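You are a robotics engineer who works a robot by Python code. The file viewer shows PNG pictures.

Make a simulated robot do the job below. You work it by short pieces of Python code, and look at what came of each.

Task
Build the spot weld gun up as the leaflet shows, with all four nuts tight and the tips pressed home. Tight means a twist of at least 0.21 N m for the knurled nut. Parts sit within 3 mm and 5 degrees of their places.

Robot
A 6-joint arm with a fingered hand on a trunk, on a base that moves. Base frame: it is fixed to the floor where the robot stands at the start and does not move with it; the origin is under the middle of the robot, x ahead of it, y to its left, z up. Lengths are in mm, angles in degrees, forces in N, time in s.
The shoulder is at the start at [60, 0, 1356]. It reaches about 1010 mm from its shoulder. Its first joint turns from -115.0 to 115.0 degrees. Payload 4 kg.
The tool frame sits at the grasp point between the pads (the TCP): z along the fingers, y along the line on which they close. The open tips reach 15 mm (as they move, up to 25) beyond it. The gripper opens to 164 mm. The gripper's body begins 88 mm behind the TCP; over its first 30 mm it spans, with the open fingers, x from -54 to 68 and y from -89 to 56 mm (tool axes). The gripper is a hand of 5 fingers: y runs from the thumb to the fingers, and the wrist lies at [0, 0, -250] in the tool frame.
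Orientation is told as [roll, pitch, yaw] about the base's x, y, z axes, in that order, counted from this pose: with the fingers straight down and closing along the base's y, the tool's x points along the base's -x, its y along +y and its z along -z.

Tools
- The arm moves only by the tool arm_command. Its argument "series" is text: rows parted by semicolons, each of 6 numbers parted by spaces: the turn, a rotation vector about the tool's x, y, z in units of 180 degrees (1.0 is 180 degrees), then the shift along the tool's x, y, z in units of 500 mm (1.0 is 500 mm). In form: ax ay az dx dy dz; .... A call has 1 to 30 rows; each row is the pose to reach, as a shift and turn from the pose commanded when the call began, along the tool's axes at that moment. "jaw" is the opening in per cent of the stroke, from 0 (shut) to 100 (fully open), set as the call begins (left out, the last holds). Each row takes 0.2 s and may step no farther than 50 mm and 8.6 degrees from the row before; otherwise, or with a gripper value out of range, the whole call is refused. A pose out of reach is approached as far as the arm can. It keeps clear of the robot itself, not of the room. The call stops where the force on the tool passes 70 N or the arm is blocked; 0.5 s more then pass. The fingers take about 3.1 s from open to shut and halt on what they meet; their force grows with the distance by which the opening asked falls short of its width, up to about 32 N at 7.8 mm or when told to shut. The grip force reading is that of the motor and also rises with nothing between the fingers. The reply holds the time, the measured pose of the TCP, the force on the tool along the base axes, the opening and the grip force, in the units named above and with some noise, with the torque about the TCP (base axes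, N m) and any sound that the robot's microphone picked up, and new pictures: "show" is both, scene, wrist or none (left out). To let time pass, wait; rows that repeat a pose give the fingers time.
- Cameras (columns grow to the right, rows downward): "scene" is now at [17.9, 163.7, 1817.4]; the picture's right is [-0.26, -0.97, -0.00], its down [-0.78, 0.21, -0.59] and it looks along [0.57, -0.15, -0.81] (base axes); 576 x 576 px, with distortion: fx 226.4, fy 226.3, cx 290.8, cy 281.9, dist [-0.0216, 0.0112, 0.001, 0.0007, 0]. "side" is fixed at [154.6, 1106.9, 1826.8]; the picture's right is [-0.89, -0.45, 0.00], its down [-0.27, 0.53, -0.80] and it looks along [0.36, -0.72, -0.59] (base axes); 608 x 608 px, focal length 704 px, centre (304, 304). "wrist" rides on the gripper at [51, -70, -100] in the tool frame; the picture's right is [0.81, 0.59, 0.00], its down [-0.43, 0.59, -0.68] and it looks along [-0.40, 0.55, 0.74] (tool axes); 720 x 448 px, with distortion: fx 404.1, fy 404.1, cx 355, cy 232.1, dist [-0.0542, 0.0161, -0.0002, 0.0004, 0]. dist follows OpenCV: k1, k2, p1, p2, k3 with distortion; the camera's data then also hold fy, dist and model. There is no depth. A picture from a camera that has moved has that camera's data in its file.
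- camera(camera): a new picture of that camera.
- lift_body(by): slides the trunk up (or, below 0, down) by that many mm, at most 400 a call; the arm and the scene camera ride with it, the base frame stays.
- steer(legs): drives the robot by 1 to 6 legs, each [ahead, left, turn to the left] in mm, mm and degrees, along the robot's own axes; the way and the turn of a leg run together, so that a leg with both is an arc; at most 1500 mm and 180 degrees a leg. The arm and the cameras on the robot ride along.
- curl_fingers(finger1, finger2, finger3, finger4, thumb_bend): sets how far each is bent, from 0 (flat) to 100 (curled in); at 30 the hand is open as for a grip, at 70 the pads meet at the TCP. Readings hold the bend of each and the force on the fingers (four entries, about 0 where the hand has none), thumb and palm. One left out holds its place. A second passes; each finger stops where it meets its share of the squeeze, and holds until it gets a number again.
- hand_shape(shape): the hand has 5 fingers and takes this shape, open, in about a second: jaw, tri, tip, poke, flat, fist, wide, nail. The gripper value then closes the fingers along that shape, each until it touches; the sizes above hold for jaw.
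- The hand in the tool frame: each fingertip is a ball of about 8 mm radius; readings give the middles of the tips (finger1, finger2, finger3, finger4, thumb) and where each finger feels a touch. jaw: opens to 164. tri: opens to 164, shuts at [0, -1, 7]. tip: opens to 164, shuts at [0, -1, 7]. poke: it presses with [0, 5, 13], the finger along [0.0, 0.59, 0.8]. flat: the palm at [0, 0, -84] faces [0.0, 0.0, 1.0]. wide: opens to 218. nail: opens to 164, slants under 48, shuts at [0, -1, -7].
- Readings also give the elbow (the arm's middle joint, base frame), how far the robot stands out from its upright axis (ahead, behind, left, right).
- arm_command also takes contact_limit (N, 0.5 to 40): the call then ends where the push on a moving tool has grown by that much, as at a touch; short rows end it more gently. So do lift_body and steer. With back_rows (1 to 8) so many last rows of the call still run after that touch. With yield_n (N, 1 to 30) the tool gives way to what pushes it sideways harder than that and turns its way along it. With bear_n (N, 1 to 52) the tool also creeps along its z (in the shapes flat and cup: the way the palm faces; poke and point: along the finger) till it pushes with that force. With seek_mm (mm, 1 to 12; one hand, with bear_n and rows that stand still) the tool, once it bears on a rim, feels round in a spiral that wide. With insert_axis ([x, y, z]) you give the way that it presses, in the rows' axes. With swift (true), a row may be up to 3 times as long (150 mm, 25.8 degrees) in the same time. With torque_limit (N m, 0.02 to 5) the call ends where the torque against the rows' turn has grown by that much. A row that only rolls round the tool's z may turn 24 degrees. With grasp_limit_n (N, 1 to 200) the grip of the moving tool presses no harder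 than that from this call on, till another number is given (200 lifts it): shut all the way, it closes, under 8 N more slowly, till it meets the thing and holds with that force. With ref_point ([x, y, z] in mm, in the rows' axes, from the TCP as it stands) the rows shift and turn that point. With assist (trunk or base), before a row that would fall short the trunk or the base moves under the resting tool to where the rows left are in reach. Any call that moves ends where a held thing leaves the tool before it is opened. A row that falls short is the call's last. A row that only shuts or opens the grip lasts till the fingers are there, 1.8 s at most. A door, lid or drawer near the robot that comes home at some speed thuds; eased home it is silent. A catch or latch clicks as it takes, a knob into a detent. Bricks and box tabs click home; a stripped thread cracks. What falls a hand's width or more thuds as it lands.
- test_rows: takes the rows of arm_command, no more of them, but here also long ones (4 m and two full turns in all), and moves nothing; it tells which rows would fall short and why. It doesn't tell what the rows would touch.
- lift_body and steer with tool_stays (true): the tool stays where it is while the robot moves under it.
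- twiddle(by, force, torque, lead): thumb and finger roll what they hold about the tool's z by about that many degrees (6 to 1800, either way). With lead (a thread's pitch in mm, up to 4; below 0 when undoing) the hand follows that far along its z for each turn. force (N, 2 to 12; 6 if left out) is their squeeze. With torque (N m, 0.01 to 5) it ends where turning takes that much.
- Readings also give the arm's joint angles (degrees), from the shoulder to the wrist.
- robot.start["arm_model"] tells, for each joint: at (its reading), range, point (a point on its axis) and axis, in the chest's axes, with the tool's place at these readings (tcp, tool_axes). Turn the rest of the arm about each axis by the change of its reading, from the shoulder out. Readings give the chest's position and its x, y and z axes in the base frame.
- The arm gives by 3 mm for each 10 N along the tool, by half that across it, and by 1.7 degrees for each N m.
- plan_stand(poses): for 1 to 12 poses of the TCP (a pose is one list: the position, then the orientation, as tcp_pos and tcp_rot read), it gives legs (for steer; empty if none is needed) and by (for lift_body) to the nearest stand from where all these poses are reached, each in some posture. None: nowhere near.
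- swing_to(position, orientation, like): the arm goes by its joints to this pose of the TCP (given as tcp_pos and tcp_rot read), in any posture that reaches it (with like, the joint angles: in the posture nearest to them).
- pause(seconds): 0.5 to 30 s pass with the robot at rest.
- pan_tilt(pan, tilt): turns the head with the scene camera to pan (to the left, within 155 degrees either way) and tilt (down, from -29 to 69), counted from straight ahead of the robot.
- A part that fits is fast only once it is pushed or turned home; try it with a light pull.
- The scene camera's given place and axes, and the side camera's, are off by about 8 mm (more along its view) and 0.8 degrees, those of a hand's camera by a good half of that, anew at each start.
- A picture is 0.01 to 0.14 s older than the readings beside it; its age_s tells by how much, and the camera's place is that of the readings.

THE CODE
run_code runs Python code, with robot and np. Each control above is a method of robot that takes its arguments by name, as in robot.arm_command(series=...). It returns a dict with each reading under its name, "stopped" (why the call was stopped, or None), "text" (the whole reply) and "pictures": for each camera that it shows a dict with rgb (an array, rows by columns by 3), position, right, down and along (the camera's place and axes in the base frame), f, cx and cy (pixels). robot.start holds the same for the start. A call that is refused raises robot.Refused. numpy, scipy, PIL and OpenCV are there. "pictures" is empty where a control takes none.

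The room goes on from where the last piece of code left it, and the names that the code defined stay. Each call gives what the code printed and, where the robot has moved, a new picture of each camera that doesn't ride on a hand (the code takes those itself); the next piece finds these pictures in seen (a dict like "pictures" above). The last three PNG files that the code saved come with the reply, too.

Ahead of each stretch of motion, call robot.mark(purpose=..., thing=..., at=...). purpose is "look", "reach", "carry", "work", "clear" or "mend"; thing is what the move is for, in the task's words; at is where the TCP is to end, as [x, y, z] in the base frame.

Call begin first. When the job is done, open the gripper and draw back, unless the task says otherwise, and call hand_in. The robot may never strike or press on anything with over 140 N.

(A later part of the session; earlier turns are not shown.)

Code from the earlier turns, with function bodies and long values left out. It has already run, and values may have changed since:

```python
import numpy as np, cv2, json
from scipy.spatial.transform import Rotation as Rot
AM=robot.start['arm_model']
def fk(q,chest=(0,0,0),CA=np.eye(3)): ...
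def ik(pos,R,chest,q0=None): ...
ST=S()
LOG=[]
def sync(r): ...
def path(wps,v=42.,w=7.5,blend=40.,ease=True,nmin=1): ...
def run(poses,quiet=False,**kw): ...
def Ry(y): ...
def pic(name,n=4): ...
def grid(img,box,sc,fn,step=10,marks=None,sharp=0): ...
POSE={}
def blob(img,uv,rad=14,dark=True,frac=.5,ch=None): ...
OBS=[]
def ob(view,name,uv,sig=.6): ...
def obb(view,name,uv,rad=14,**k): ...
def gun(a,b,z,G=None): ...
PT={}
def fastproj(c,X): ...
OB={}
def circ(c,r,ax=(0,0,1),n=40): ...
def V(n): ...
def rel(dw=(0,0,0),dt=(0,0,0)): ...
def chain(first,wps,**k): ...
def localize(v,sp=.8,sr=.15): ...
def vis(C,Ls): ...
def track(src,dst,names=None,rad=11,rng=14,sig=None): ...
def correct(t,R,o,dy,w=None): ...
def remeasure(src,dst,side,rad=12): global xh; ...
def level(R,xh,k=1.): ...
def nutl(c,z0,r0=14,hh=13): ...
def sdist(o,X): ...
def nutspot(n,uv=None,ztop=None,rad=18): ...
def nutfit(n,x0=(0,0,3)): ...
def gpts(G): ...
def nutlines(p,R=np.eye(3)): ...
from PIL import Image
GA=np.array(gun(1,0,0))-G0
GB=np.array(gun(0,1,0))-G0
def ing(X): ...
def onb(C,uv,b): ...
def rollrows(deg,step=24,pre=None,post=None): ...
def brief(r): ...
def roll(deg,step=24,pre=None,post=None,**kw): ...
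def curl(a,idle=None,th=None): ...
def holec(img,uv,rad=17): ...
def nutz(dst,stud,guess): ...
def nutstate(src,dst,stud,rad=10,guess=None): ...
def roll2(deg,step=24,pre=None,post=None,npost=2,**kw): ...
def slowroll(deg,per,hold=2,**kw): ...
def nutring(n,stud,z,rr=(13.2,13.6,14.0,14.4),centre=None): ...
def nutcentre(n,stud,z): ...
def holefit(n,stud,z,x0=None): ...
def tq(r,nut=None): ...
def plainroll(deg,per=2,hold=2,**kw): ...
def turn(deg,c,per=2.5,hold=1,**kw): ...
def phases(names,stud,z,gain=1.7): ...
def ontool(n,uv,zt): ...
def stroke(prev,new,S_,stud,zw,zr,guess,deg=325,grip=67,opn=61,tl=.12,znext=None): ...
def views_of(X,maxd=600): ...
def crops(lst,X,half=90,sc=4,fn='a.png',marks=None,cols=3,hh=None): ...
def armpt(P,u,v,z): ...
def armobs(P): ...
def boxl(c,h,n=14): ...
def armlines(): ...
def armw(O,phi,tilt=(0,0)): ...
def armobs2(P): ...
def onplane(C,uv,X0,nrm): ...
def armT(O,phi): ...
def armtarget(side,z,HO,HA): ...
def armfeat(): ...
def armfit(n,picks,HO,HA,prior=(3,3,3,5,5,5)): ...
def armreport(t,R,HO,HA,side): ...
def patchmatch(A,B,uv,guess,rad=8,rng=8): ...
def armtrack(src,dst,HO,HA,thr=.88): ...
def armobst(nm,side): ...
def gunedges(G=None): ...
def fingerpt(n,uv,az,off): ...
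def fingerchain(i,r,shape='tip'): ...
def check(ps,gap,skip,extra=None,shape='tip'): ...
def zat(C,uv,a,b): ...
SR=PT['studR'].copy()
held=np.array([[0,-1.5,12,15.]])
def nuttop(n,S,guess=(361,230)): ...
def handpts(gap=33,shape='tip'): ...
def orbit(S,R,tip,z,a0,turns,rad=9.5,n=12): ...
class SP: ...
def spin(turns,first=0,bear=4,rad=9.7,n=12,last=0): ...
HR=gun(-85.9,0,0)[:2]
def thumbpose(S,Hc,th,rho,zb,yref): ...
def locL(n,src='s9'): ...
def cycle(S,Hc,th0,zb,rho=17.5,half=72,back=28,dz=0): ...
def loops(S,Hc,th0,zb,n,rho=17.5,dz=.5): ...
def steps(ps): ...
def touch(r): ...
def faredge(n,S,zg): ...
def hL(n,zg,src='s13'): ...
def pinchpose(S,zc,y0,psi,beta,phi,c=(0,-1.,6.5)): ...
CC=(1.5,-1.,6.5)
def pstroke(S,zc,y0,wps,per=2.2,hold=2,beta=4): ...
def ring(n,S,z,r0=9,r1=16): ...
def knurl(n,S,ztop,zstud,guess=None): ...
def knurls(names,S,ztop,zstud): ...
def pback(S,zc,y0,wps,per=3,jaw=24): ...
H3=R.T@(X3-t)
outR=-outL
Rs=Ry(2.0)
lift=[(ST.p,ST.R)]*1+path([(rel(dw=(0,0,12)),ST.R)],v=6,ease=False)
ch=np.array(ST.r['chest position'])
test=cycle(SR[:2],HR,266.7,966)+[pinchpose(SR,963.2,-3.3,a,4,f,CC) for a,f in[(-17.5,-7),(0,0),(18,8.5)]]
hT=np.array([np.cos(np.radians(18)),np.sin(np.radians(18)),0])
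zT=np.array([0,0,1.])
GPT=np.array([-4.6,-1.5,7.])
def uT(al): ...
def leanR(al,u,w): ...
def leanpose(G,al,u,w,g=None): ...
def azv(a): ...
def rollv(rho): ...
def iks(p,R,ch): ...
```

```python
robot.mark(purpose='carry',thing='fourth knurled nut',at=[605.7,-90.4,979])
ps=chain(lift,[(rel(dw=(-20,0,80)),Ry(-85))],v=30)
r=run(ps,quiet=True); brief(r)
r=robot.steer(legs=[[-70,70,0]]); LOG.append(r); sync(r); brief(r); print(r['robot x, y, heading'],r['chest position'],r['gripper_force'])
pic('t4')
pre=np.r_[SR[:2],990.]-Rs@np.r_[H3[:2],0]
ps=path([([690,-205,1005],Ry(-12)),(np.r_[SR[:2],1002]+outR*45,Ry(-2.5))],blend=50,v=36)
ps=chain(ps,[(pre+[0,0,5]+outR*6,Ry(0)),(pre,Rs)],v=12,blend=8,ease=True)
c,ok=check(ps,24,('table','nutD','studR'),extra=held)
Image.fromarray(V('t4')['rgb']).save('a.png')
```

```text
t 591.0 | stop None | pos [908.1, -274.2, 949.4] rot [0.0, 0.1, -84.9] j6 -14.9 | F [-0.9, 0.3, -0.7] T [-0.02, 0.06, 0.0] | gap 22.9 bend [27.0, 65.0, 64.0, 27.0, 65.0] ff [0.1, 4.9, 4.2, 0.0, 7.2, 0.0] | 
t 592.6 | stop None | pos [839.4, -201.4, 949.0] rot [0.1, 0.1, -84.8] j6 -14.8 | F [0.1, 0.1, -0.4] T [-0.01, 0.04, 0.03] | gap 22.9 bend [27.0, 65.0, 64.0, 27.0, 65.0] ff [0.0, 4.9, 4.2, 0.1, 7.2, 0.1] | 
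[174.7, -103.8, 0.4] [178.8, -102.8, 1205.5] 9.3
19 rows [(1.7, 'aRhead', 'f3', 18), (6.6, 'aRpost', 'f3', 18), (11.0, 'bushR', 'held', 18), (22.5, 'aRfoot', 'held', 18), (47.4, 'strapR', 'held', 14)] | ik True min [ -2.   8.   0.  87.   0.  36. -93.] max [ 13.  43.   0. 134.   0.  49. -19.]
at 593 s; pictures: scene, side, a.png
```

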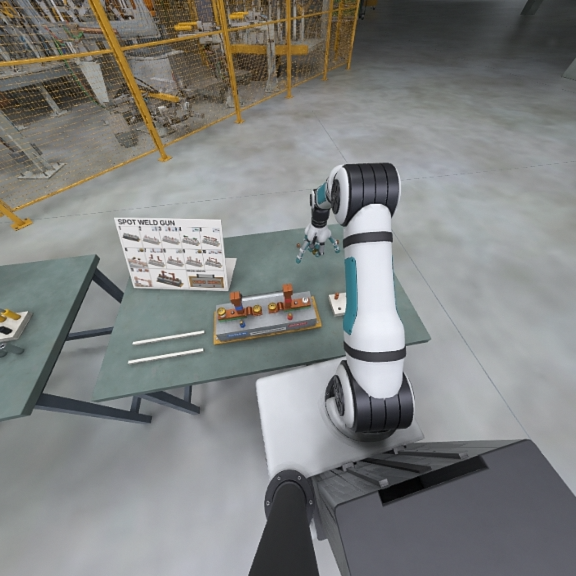

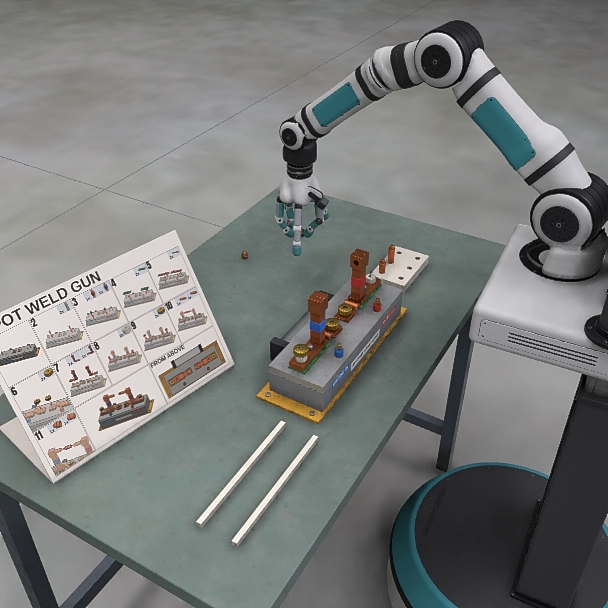

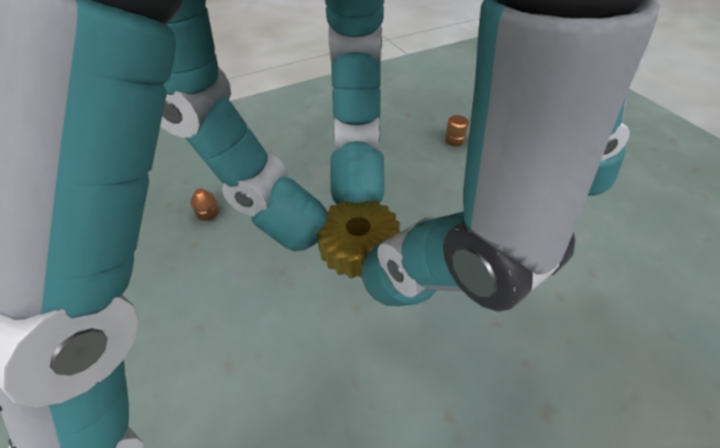

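```python
ps=path([([690,-205,1005],Ry(-12)),(np.r_[SR[:2],997]+outR*24,Ry(-2.5))],blend=50,v=36)
c,ok=check(ps,24,('table','nutD','studR'),extra=held); assert c>8
OB.pop('nutD')
r=run(ps,quiet=True); brief(r)
pic('t5'); track('q6','t5'); t,R=localize('t5',sp=2,sr=.2); C=V('t5'); print(t-ST.p)
c,s=blob(C['rgb'],(358,227),rad=18,ch=(0,1,0)); H=ontool('t5',c,5.0); print(c,s,H)
grid(C['rgb'],(120,60,560,400),2.8,'a.png',step=20,marks=vis(C,[circ(SR,3.3),circ(np.r_[SR[:2],953],11.2),circ(t+R@H,14.4)]))
```

```text
14 rows [(21.0, 'bushR', 'held', 13), (23.1, 'aRhead', 'f3', 13), (30.3, 'aRfoot', 'held', 13), (30.9, 'aRpost', 'f3', 13), (53.8, 'gun', 'f1', 5)] | ik True min [  2.   9.   0.  87.   0.  37. -91.] max [ 12.  43.   0. 134.   0.  49. -19.]
t 595.9 | stop None | pos [604.6, -114.9, 998.1] rot [-0.1, 0.2, -2.5] j6 -89.4 | F [-0.4, 0.1, -0.3] T [0.0, 0.02, 0.01] | gap 23.5 bend [27.0, 65.0, 64.0, 27.0, 65.0] ff [0.1, 6.6, 6.1, 0.0, 9.4, 0.1] | 
t5 corr [-0.1   1.06 -0.38  0.02 -0.04  0.04] res {'fitRedtop': [-0.0, 0.1], 'plBR': [-0.0, 0.3], 'boltBR': [0.0, -0.4]}
  pose [ 603.89 -113.89  996.93] [-0.09  0.2  -2.49]
[-0.43  0.47 -0.07]
[358.36 226.02] (18.616539001464844, 24.316884358723957) [-1.65  1.06  5.  ]
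at 596 s; pictures: scene, side, a.png
```

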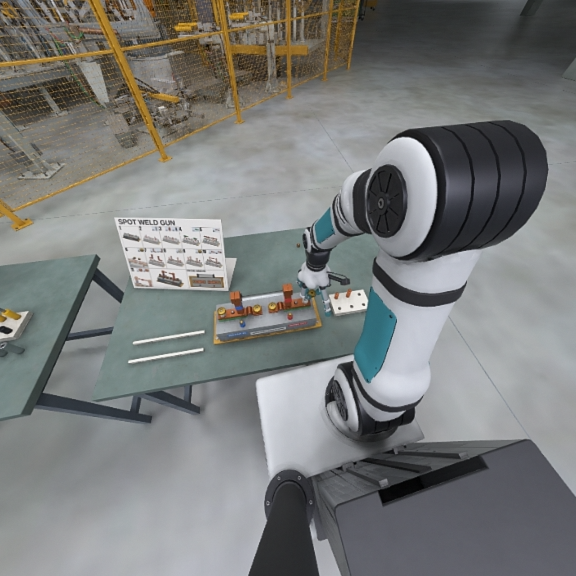

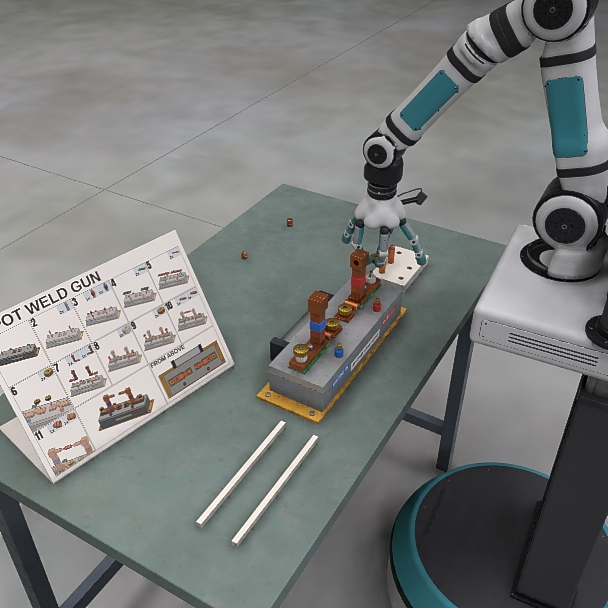

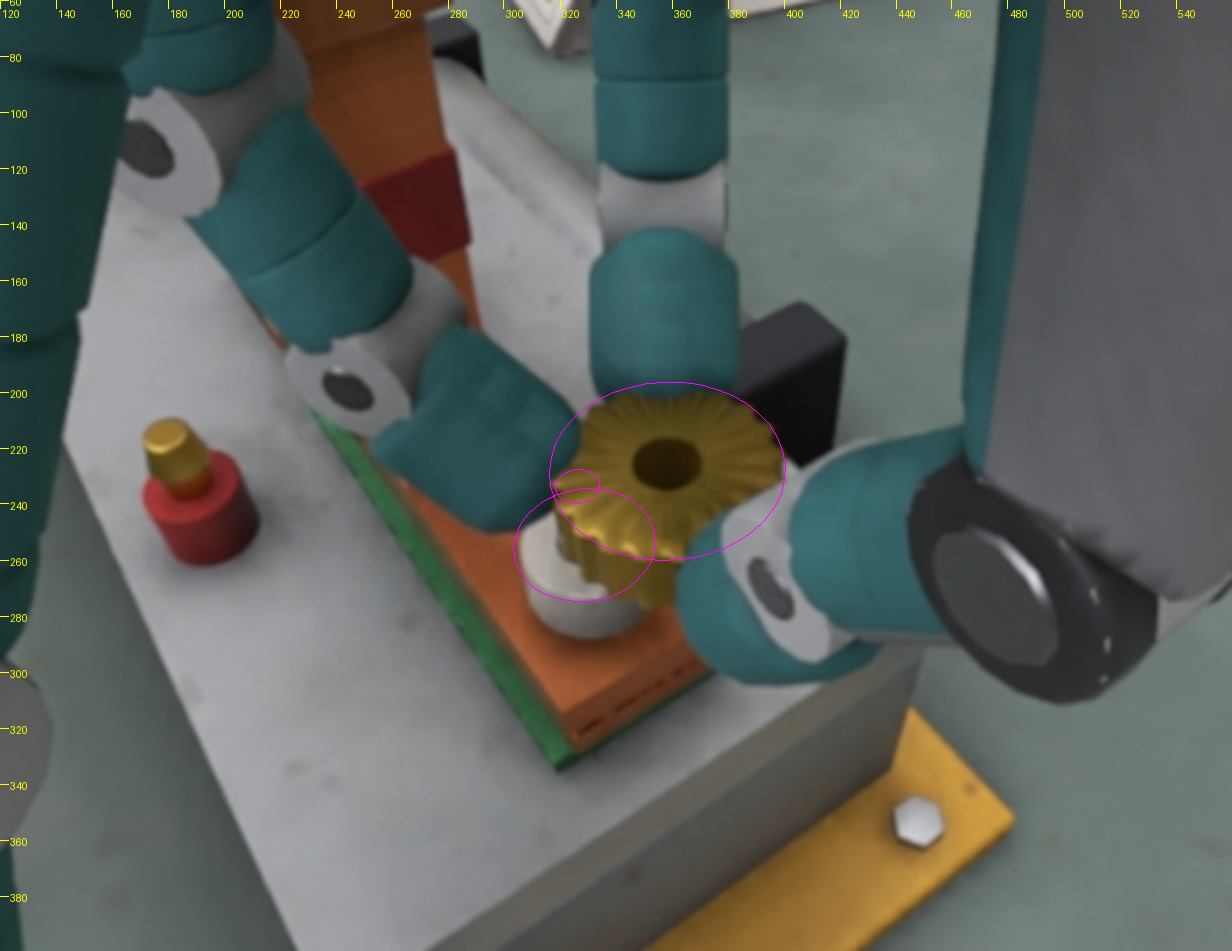

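```python
ST.p=t.copy()
pre=np.r_[SR[:2],989.5]-Rs@np.r_[H[:2],0]
ps=path([(pre+[0,0,3]+outR*5,Ry(0.5)),(pre,Rs)],v=8,blend=8); c,ok=check(ps,24,('table','studR'),extra=held); assert c>1
r=run(ps,quiet=True); brief(r)
pic('t6'); track('t5','t6'); t,R=localize('t6'); C=V('t6')
c,s=blob(C['rgb'],(358,227),rad=18,ch=(0,1,0)); H=ontool('t6',c,5.0); Hw=t+R@H; print(c,s,H,Hw-SR)
grid(C['rgb'],(230,0,500,340),3,'a.png',step=20,marks=vis(C,[circ(np.r_[SR[:2],953.5],11.2),circ(np.r_[SR[:2],953.5],4),circ(Hw,14.4)]))
crops(['q5','q6'],np.r_[SR[:2],958],half=50,sc=6,cols=2,fn='b.png',marks=[circ(SR+[0,0,.1],3.1),circ(np.r_[SR[:2],953.5],11.2)])
```

```text
4 rows [(2.0, 'aRhead', 'f3', 3), (7.1, 'aRpost', 'f3', 3), (10.5, 'bushR', 'held', 3), (22.0, 'aRfoot', 'held', 3)] | ik True min [ -2.   9.   0. 134.   0.  36. -90.] max [  1.  10.   0. 134.   0.  37. -89.]
t 597.1 | stop None | pos [603.7, -92.9, 990.4] rot [0.0, 0.3, 2.0] j6 -90.6 | F [-0.4, 0.0, -0.1] T [0.02, 0.03, -0.04] | gap 23.5 bend [27.0, 65.0, 64.0, 27.0, 65.0] ff [0.1, 6.7, 6.1, 0.0, 9.4, 0.1] | 
t6 corr [-0.16  0.64 -0.17  0.05 -0.01  0.02] res {'fitRedtop': [-0.0, 0.1], 'plBR': [0.0, 0.6], 'boltBR': [-0.1, -1.0]}
  pose [603.7  -92.56 989.98] [0.02 0.33 2.07]
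[358.34 226.06] (18.610787709554035, 24.55707295735677) [-1.63  1.05  5.  ] [-0.44 -1.05 17.98]
at 597 s; pictures: scene, side, a.png, b.png
```

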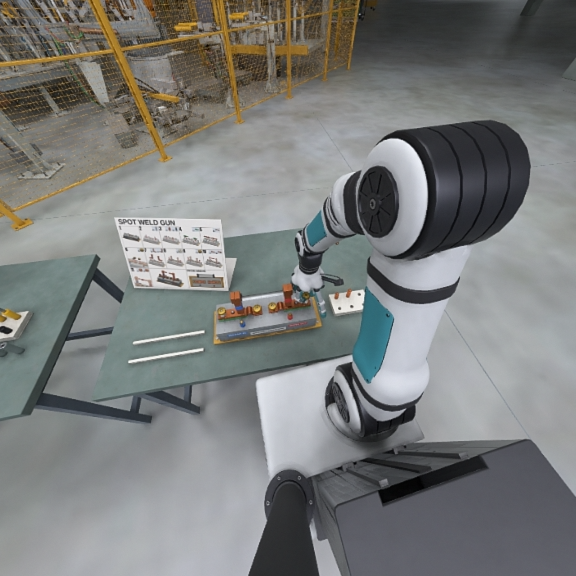

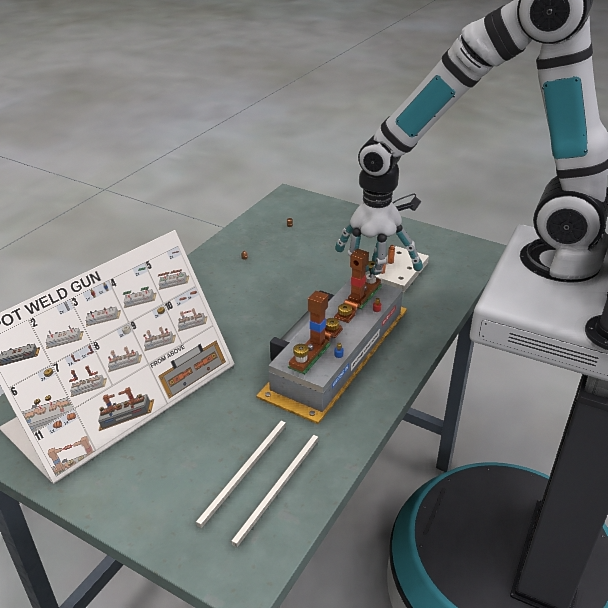

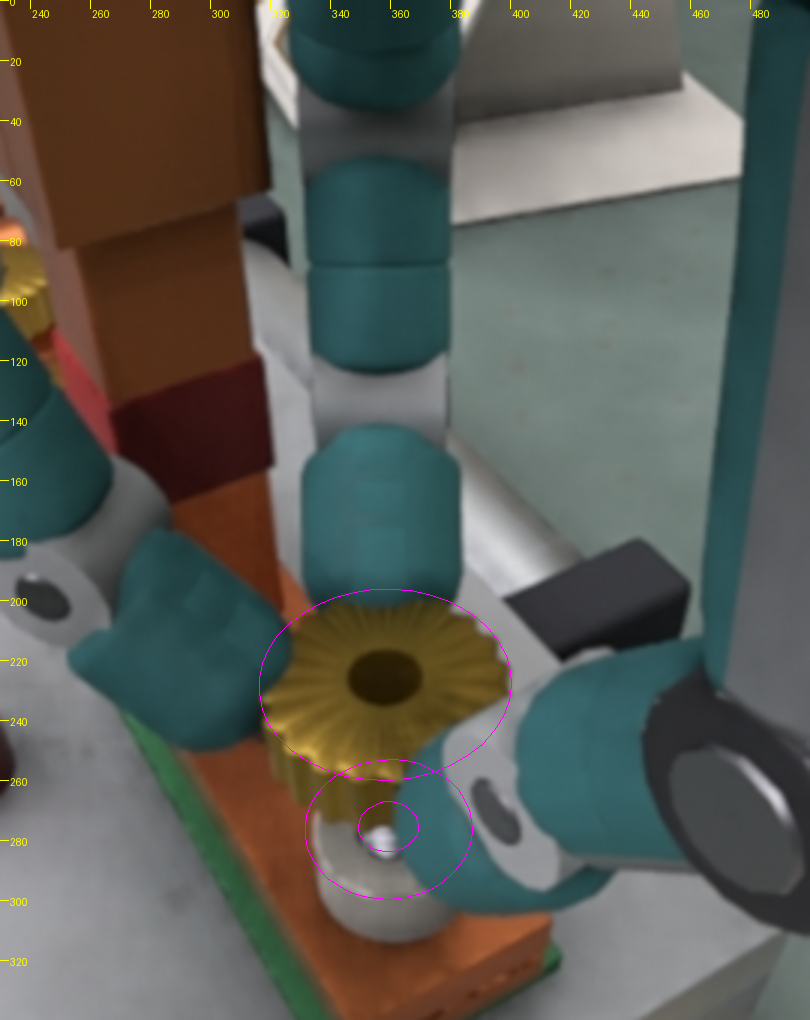

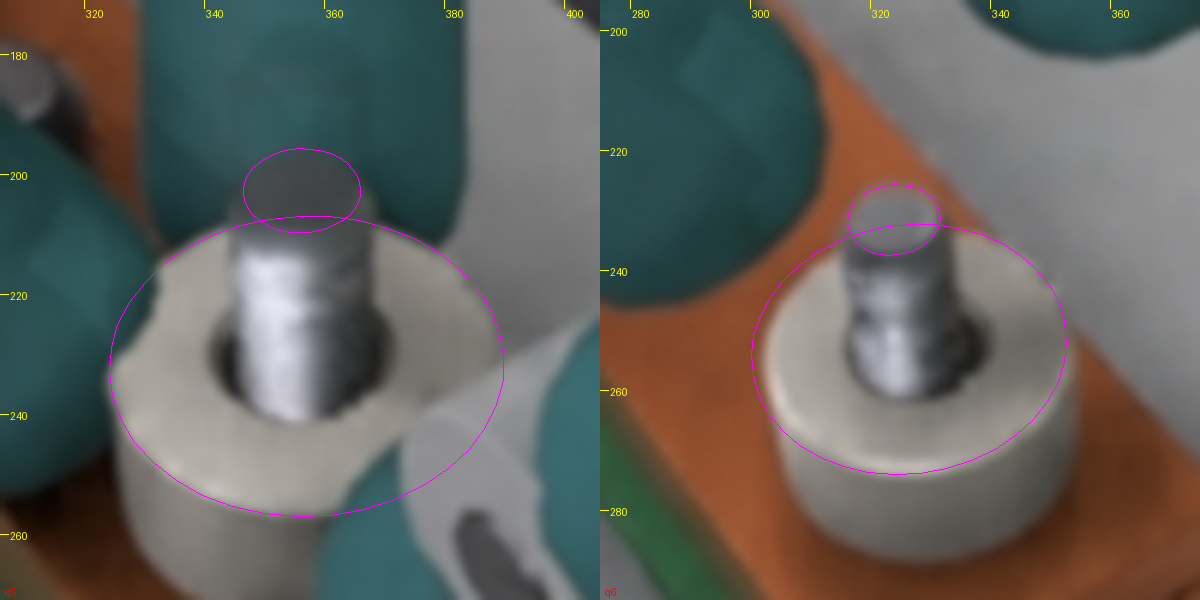

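```python
p1=rel(dw=(.45,1.0,-2.5)); p2=rel(dw=(.45,1.0,-13.5))
ps=chain(path([(p1,ST.R)],v=2,ease=False),[(p2,ST.R)],v=1.2,ease=False)
r=run(ps,contact_limit=2.5,quiet=True); brief(r)
pic('t7'); track('t6','t7'); t,R=localize('t7'); z=nuttop('t7',SR,(358,225))
C=V('t7'); grid(C['rgb'],(230,0,500,340),3,'a.png',step=20,marks=vis(C,[circ(np.r_[SR[:2],z],14.4)]))
```

```text
t 600.2 | stop stopped in row 12: the force on the tool changed by as much as was asked; the commanded pose now lies on the row's line, as far along as the tool got | pos [603.9, -92.0, 977.3] rot [0.1, 0.3, 2.0] j6 -90.3 | F [-0.5, -1.8, -0.2] T [-0.01, 0.0, -0.01] | gap 23.8 bend [27.0, 65.0, 64.0, 27.0, 65.0] ff [0.0, 6.5, 5.9, 0.0, 10.0, 0.0] | 
t7 corr [-0.18  0.4   0.05  0.02 -0.02  0.  ] res {'fitRedtop': [-0.0, 0.1], 'plBR': [0.0, 0.7], 'boltBR': [-0.0, -0.9]}
  pose [604.21 -91.15 977.55] [0.02 0.3  1.99]
t7 hole [358.78 226.1 ] [17.4 24.8] top 49.9 [ 0.08 -0.02] tool [-1.53  0.69  4.64]
at 600 s; pictures: scene, side, a.png
```

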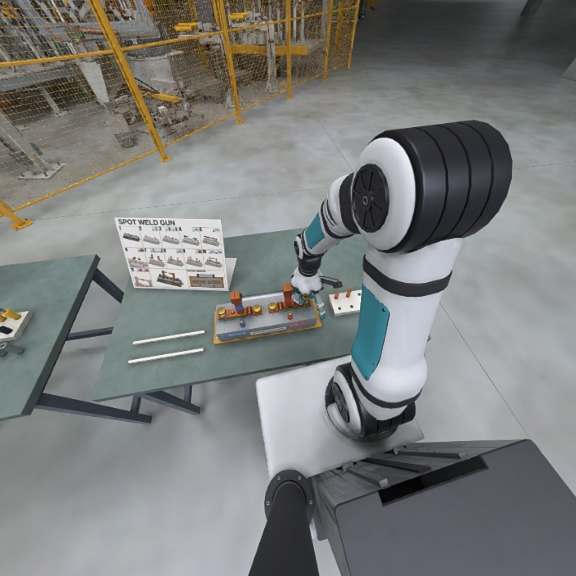

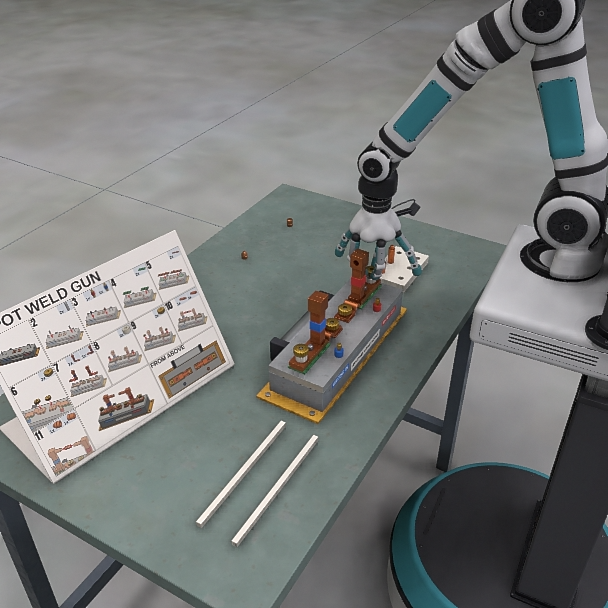

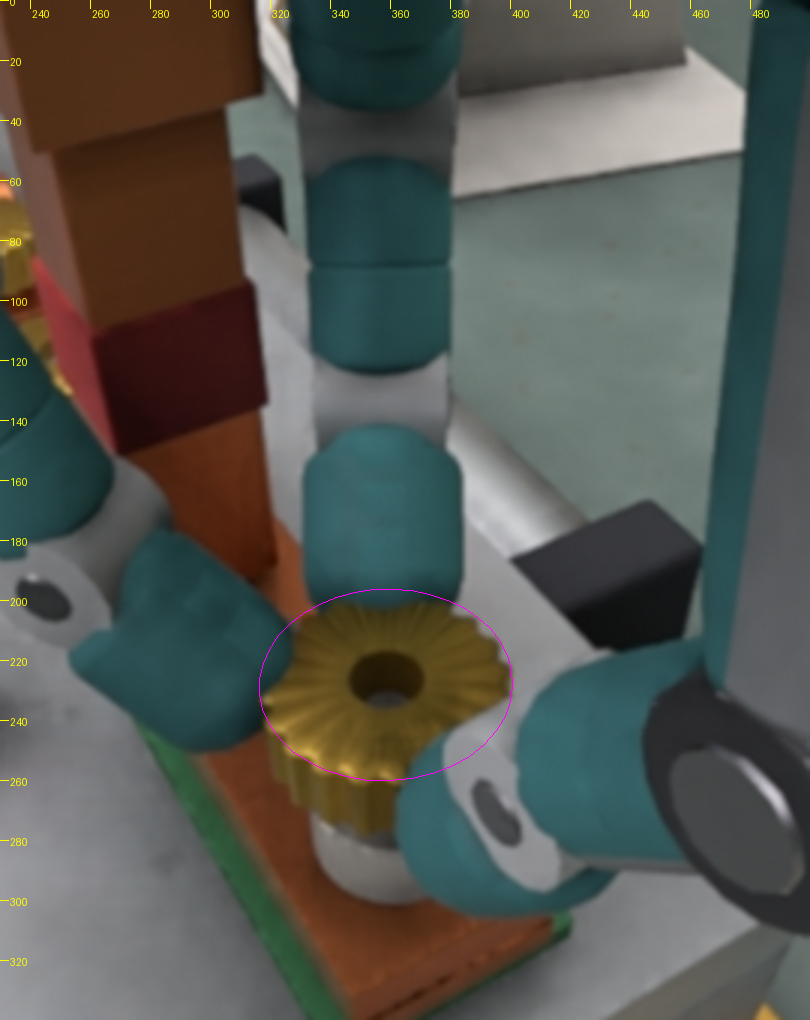

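```python
Sy=SR[:2].copy(); S_=np.r_[Sy,973.]
robot.mark(purpose='work',thing='fourth knurled nut',at=[604,-91,977])
c0=np.array([-1.5,.8,0]); p0=rel(dw=(0,-.4,0)); ps=[(p0,ST.R)]*1
for a in np.linspace(0,13,8)[1:]:
    Q=Rot.from_rotvec([0,0,np.radians(a)]).as_matrix(); ps.append((p0+ST.R@(c0-Q@c0),ST.R@Q))
r=run(ps+[ps[-1]]*2,bear_n=2.5,quiet=True); brief(r); print(touch(r))
r=run([(rel(dw=(0,0,2.6)),ST.R)]*3,quiet=True); brief(r)
pic('t8'); track('t7','t8'); t,R=localize('t8'); z=nuttop('t8',SR,(358,227))
```

```text
t 602.3 | stop None | pos [603.9, -91.8, 976.9] rot [-0.1, 0.2, -10.9] j6 -77.5 | F [-1.32, 0.39, 1.97] T [-0.01, 0.05, 0.01] | gap 23.8 bend [27.0, 65.0, 64.0, 27.0, 65.0] ff [0.0, 8.2, 6.5, 0.0, 9.9, 0.1] | 
[-, [7.0, 12.0, 5.9], [-8.6, 12.4, 6.2], -, [0.7, -12.5, 6.0]]
t 603.0 | stop None | pos [603.8, -91.7, 977.7] rot [-0.1, 0.2, -10.9] j6 -77.4 | F [-0.92, -1.62, -4.15] T [0.02, 0.04, 0.01] | gap 23.4 bend [27.0, 65.0, 64.0, 27.0, 65.0] ff [0.1, 7.3, 5.8, 0.1, 8.9, 0.0] | 
t8 corr [ 0.36  0.96 -0.25  0.05 -0.09  0.15] res {'fitRedtop': [0.0, 0.1], 'plBR': [-0.1, -0.7], 'boltBR': [-0.0, 0.4]}
  pose [604.23 -90.19 977.98] [ -0.07   0.15 -10.75]
t8 hole [359.35 227.31] [17.6 24.8] top 50.3 [-0.32 -0.04] tool [-1.49  0.07  4.67]
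at 603 s; pictures: scene, side
```

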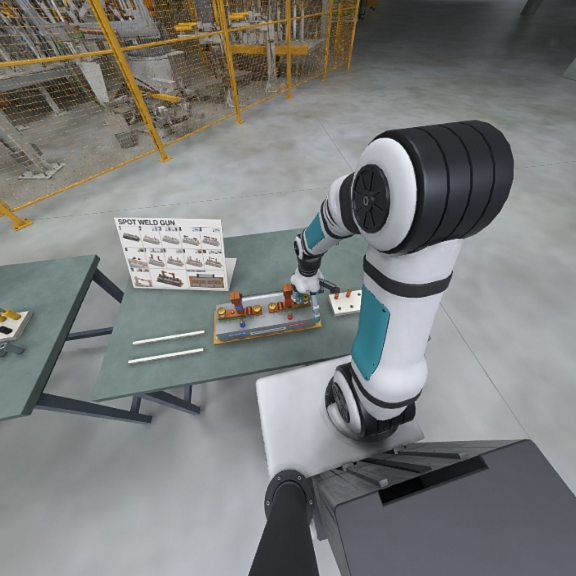

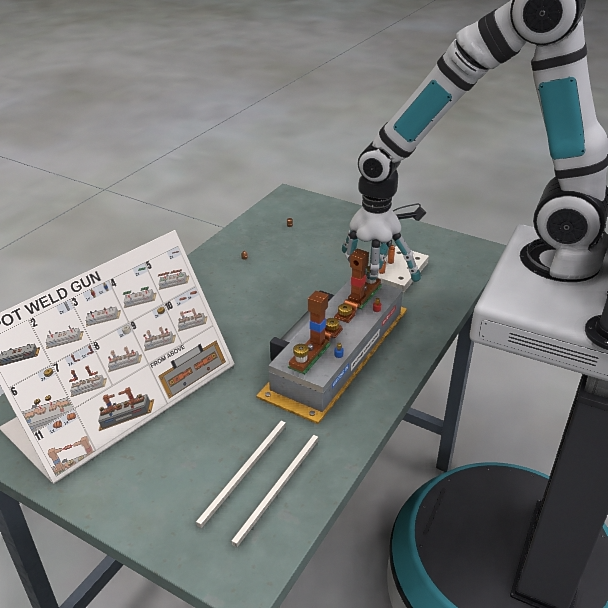

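```python
ST.p=t+np.array([.1,.2,1.2])
r=robot.curl_fingers(finger1=8,finger2=8,finger3=8,finger4=8,thumb_bend=61); ST.r=r; brief(r); print(r['fingertips'][4])
TB=np.array([0,-26.4,7.])
zb=969.8
ps=[thumbpose(Sy,HR,266.7+a,r_,zb,0) for a,r_ in[(-3,27.5),(8,28),(20,28),(33,28),(46,28),(59,27.5),(70,25)]]
print(steps(ps),check(ps,37,('studR','bushR')))
ps+=cycle(Sy,HR,266.7,zb,rho=17,dz=.5)[:9]
print(steps(ps),check(ps[5:],37,('studR','bushR'),shape='thumb'))
assert steps(ps)<8.55
r=run(ps,quiet=True); brief(r); print(r['fingertips'][4],touch(r))
pic('t9'); C=V('t9')
grid(C['rgb'],(160,20,560,380),3,'a.png',step=20,marks=[fastproj(C,PT[k]) for k in ['fitBluetop','fitRedtop','boltBR','dowRtop','nutLtop','nutRtop']]+vis(C,[circ(np.r_[Sy,973],4.3)]))
```

```text
t 604.3 | stop None | pos [604.5, -91.1, 978.7] rot [-0.1, 0.2, -10.9] j6 -77.4 | F [-0.66, -0.15, -0.99] T [0.0, 0.0, -0.01] | gap 90.0 bend [14.0, 53.0, 52.0, 14.0, 61.0] ff [0.1, 0.0, 0.0, 0.0, 0.1, 0.0] | 
[0.0, -27.4, 7.3]
7 rows [(1.5, 'aRhead', 'f2', 6), (3.9, 'aRpost', 'f2', 6), (10.1, 'dowR', 'f2', 6), (20.0, 'aRfoot', 'f3', 0)] | ik True min [  -4.   12.    0.  131.    0.   34. -101.] max [ -2.  14.   0. 134.   0.  35. -84.]
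6.697156351726668 (1.5, True)
11 rows [(9.6, 'aRhead', 'f2', 0), (19.8, 'aRfoot', 'th', 10), (21.8, 'fitRg2', 'f2', 0), (24.0, 'aRpost', 'f2', 0), (27.9, 'strapR', 'th', 9)] | ik True min [  -5.   11.    0.  131.    0.   33. -101.] max [ -3.  14.   0. 135.   0.  35. -68.]
6.697156351726668 (9.6, True)
t 608.0 | stop None | pos [594.6, -71.9, 976.5] rot [-0.2, 0.3, -16.7] j6 -68.3 | F [-5.0, -1.5, -1.1] T [-0.02, 0.01, -0.13] | gap 97.2 bend [8.0, 9.0, 10.0, 9.0, 62.0] ff [0.1, 0.0, 0.1, 0.0, 5.7, 0.1] | 
[0.2, -23.3, 4.7] [-, -, -, -, [-5.2, -21.6, 5.3]]
at 608 s; pictures: scene, side, a.png
```

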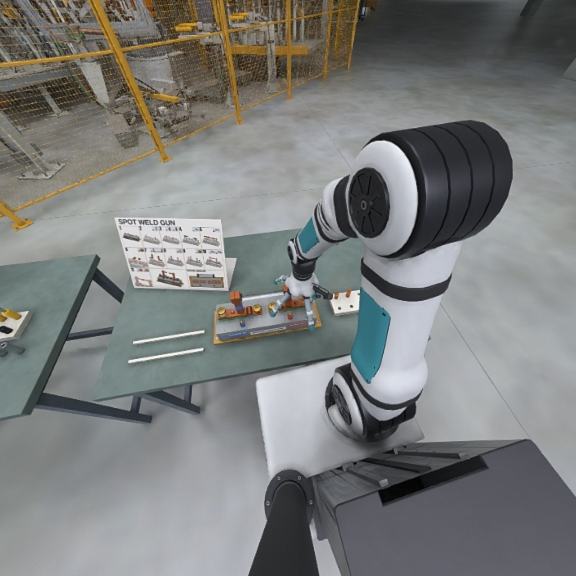

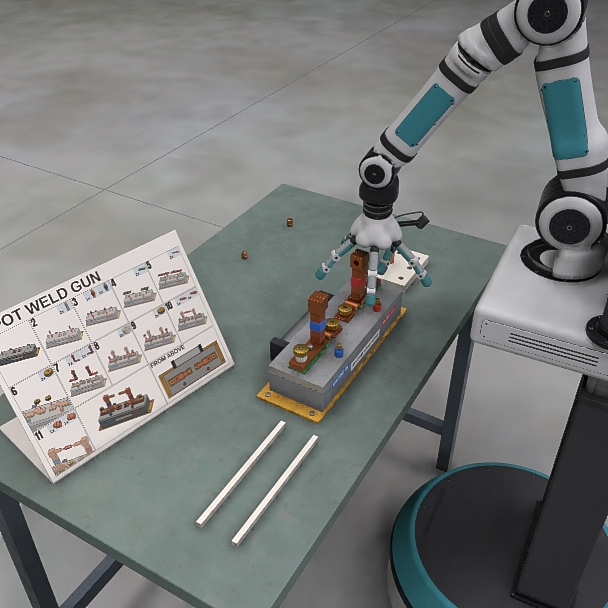

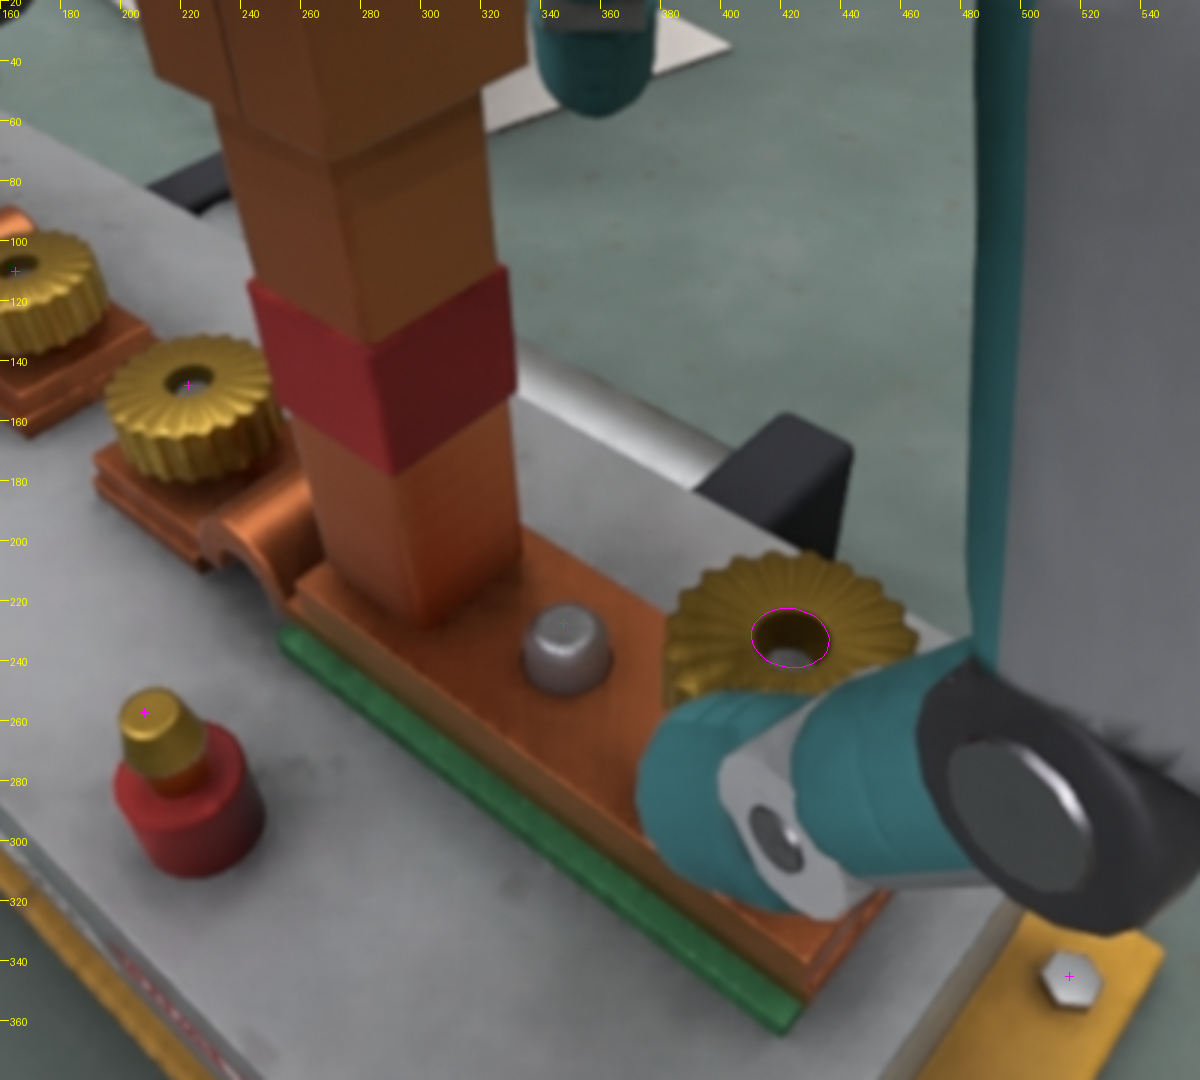

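```python
ob('t9','fitRedtop',(209.8,257.5),.6); ob('t9','dowRtop',(348.2,227.8),.5); ob('t9','nutRtop',(222.7,146.5),.7); obb('t9','boltBR',(517,346),rad=14,dark=False,ch=(0,0,1))
localize('t9'); z=faredge('t9',Sy,972); print(z-923)
def hR(n,zg,src='t9'):
    OBS[:]=[o for o in OBS if o[0]!=n]; POSE.pop(n,None); track(src,n,rad=9); localize(n); z=faredge(n,Sy,zg); print('nut top',round(z-923,2)); return z
TB=np.array([0,-25.,5.8])
for k in range(2):
    ps=loops(Sy,HR,266.7,z-3.6-k,2,rho=17); assert steps(ps)<8.55
    r=run(ps,quiet=True); brief(r); print(r['fingertips'][4],touch(r))
    TB=np.array([0,.5*(TB[1]+r['fingertips'][4][1]-1),.5*(TB[2]+r['fingertips'][4][2]+.5)])
    if r['stopped']: break
pic('t10'); z=hR('t10',970.5)
crops(['t9','t10'],np.r_[Sy,968],half=90,sc=4,cols=2,marks=[circ(np.r_[Sy,973],4.3)])
```

```text
t9 boltBR [517.58 346.58] [15.9 19.5] [0.58 0.58]
t9 corr [ 0.06  0.55 -0.45 -0.05 -0.07  0.12] res {'fitRedtop': [-1.1, -0.2], 'dowRtop': [0.4, 0.1], 'nutRtop': [0.6, 1.4], 'boltBR': [-0.0, -0.2]}
  pose [594.25 -70.47 976.11] [ -0.27   0.2  -16.54]
49.87999999999556
t 614.5 | stop None | pos [593.4, -73.5, 975.3] rot [0.1, 0.2, -16.6] j6 -69.2 | F [-6.4, -1.7, -0.2] T [-0.03, 0.03, -0.1] | gap 97.4 bend [8.0, 4.0, 10.0, 9.0, 62.0] ff [0.0, 0.0, 0.0, 0.1, 6.9, 0.0] | 
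[0.5, -17.2, 0.9] [-, -, -, -, [-5.2, -16.0, 2.8]]
t 621.1 | stop None | pos [593.8, -77.0, 971.5] rot [-0.1, 0.0, -16.6] j6 -69.1 | F [-3.9, -2.0, 0.2] T [-0.03, 0.03, -0.04] | gap 97.0 bend [8.0, 4.0, 10.0, 9.0, 61.0] ff [0.0, 0.0, 0.2, 0.0, 3.8, 0.1] | 
[-0.7, -21.1, 1.1] [-, -, -, -, [-5.5, -17.2, 1.5]]
lost boltBR 0.83
t10 corr [-0.51 -0.27  0.06 -0.06  0.08 -0.05] res {'fitRedtop': [-1.0, -0.4], 'dowRtop': [0.4, 0.1], 'nutRtop': [0.4, 0.9]}
  pose [593.33 -76.62 971.23] [ -0.18   0.02 -16.63]
nut top 47.94
at 621 s; pictures: scene, side, a.png
```

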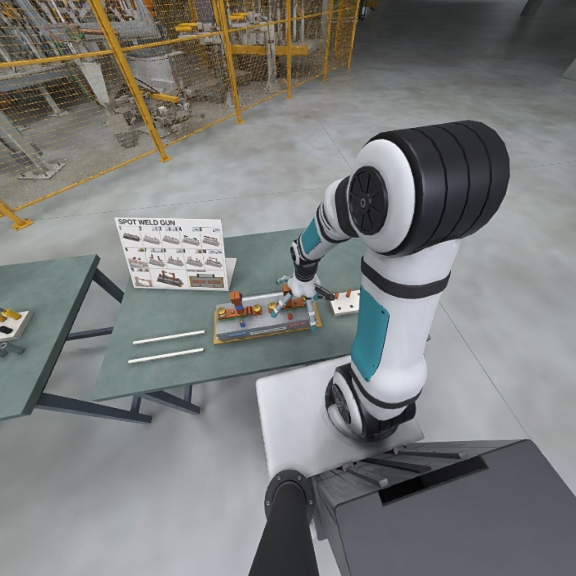

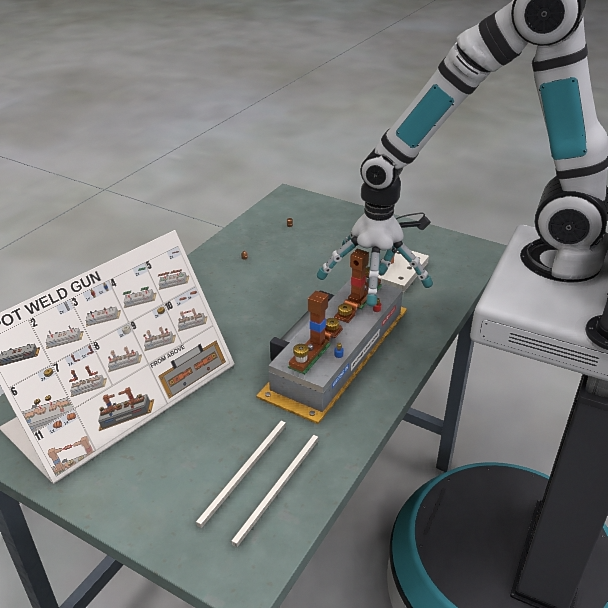

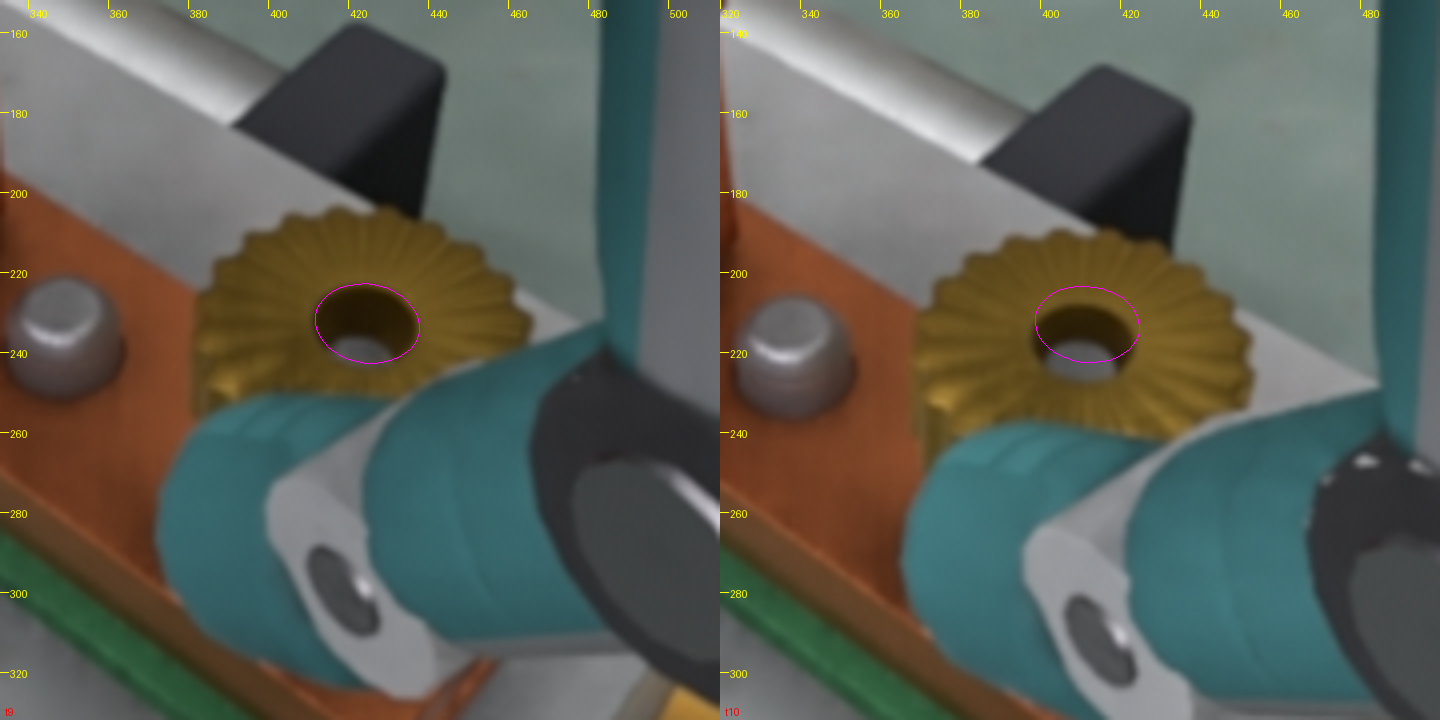

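```python
TB=np.array([0,-21.3,1.2])
for k in range(2):
    ps=loops(Sy,HR,266.7,967.9-k*.9,2,rho=17,dz=.45); assert steps(ps)<8.55
    r=run(ps,quiet=True); brief(r); print(r['fingertips'][4],touch(r))
    if r['stopped']: break
pic('t11'); z=hR('t11',969)
crops(['t10','t11'],np.r_[Sy,968],half=90,sc=4,cols=2,marks=[circ(np.r_[Sy,973],4.3)])
```

```text
t 627.6 | stop None | pos [593.1, -77.1, 967.8] rot [0.1, 0.0, -16.5] j6 -69.7 | F [-4.0, -2.0, -1.4] T [0.03, 0.0, -0.05] | gap 97.3 bend [8.0, 4.0, 10.0, 9.0, 61.0] ff [0.1, 0.0, 0.0, 0.0, 4.0, 0.0] | 
[0.5, -20.4, 0.7] [-, -, -, -, [-5.2, -16.7, 0.8]]
t 634.2 | stop None | pos [593.0, -76.7, 966.2] rot [0.1, 0.1, -16.6] j6 -69.7 | F [-4.3, -1.3, -1.3] T [0.02, -0.04, -0.07] | gap 97.1 bend [8.0, 4.0, 10.0, 9.0, 61.0] ff [0.0, 0.0, 0.0, 0.0, 4.0, 0.0] | 
[-0.6, -19.9, -0.6] [-, -, -, -, [-5.4, -16.4, 0.4]]
lost boltBR 0.66
t11 corr [-0.25 -0.3  -0.21 -0.12  0.08 -0.03] res {'fitRedtop': [-0.9, -0.4], 'dowRtop': [0.4, -0.1], 'nutRtop': [0.5, 1.9]}
  pose [592.56 -76.3  965.86] [ -0.03   0.15 -16.59]
nut top 45.52
at 634 s; pictures: scene, side, a.png
```

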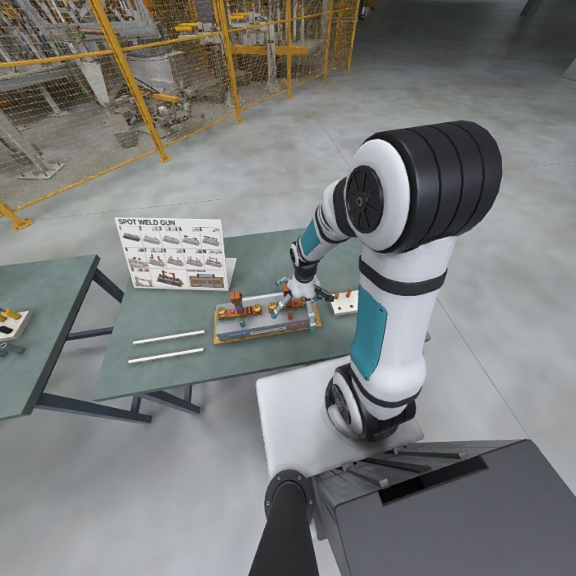

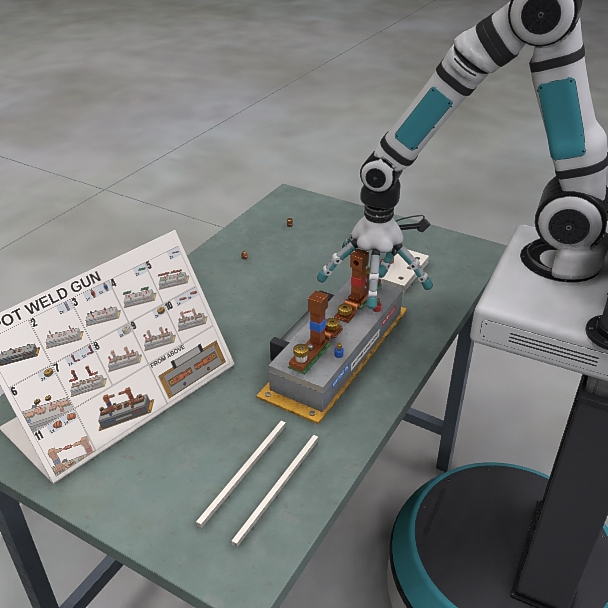

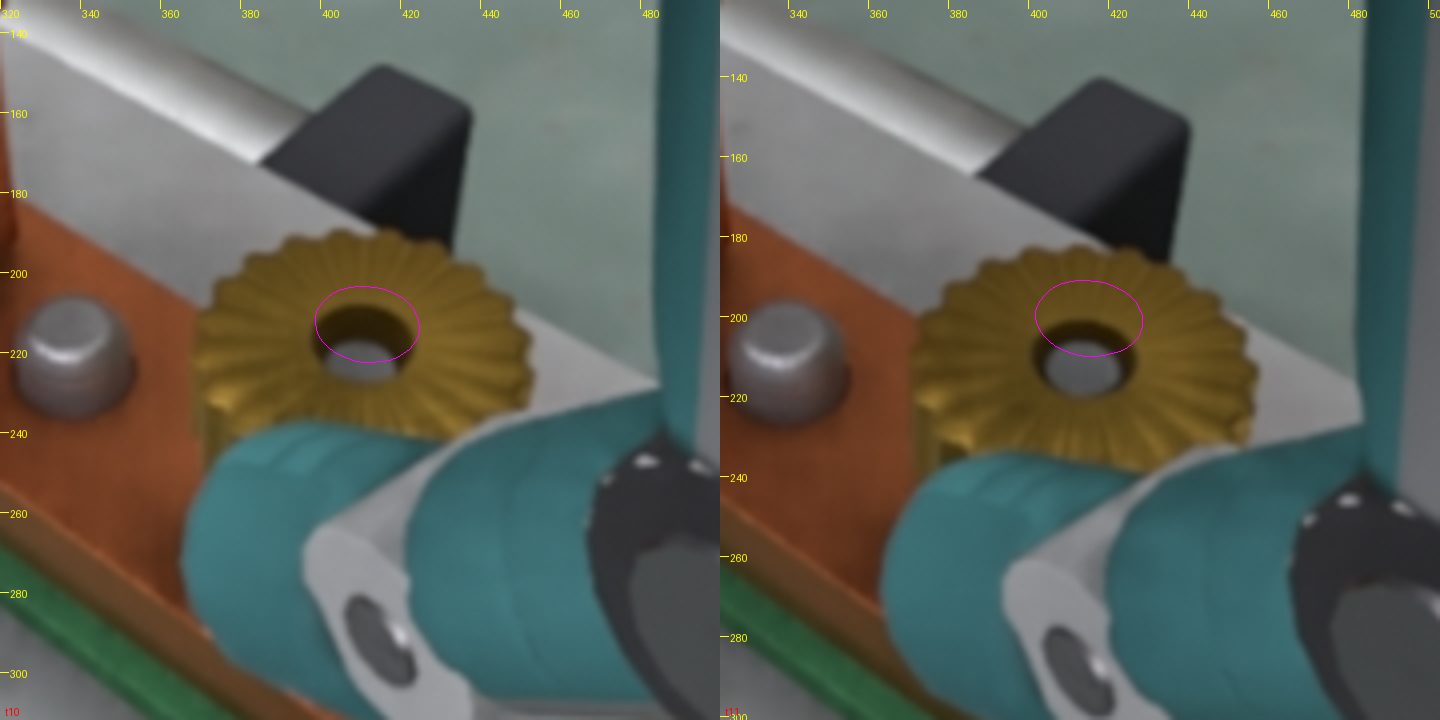

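```python
TB=np.array([0,-21.,.6])
ps=loops(Sy,HR,266.7,966.4,2,rho=17,dz=.2); assert steps(ps)<8.55
r=run(ps,quiet=True); brief(r); print(r['fingertips'][4],touch(r))
pic('t12'); z=hR('t12',968.5)
crops(['t11','t12','s17'],np.r_[Sy,968],half=60,sc=4,cols=2,marks=[circ(np.r_[Sy,973],4.3)]) if 0 else None
ims=[grid(V(n)['rgb'],(370,175,470,250),4.7,None,step=20) for n in('t11','t12','s17')]
W=Image.new('RGB',(ims[0].width*3,ims[0].height))
for i,im in enumerate(ims): W.paste(im,(im.width*i,0))
W.save('a.png')
```

```text
t 640.7 | stop None | pos [593.3, -78.0, 967.7] rot [0.1, 0.2, -16.7] j6 -69.6 | F [-2.3, -3.5, 0.5] T [0.03, 0.0, -0.03] | gap 97.1 bend [8.0, 4.0, 10.0, 9.0, 61.0] ff [0.0, 0.0, 0.0, 0.1, 3.5, 0.0] | 
[0.2, -19.3, 1.2] [-, -, -, -, [-3.8, -16.4, 1.0]]
lost boltBR 0.7
t12 corr [-0.13 -0.17 -0.67 -0.16  0.03  0.02] res {'fitRedtop': [-0.3, -0.1], 'dowRtop': [0.1, -0.3], 'nutRtop': [0.4, 1.9]}
  pose [592.81 -77.67 966.89] [ -0.12   0.19 -16.73]
nut top 44.66
at 641 s; pictures: scene, side, a.png
```

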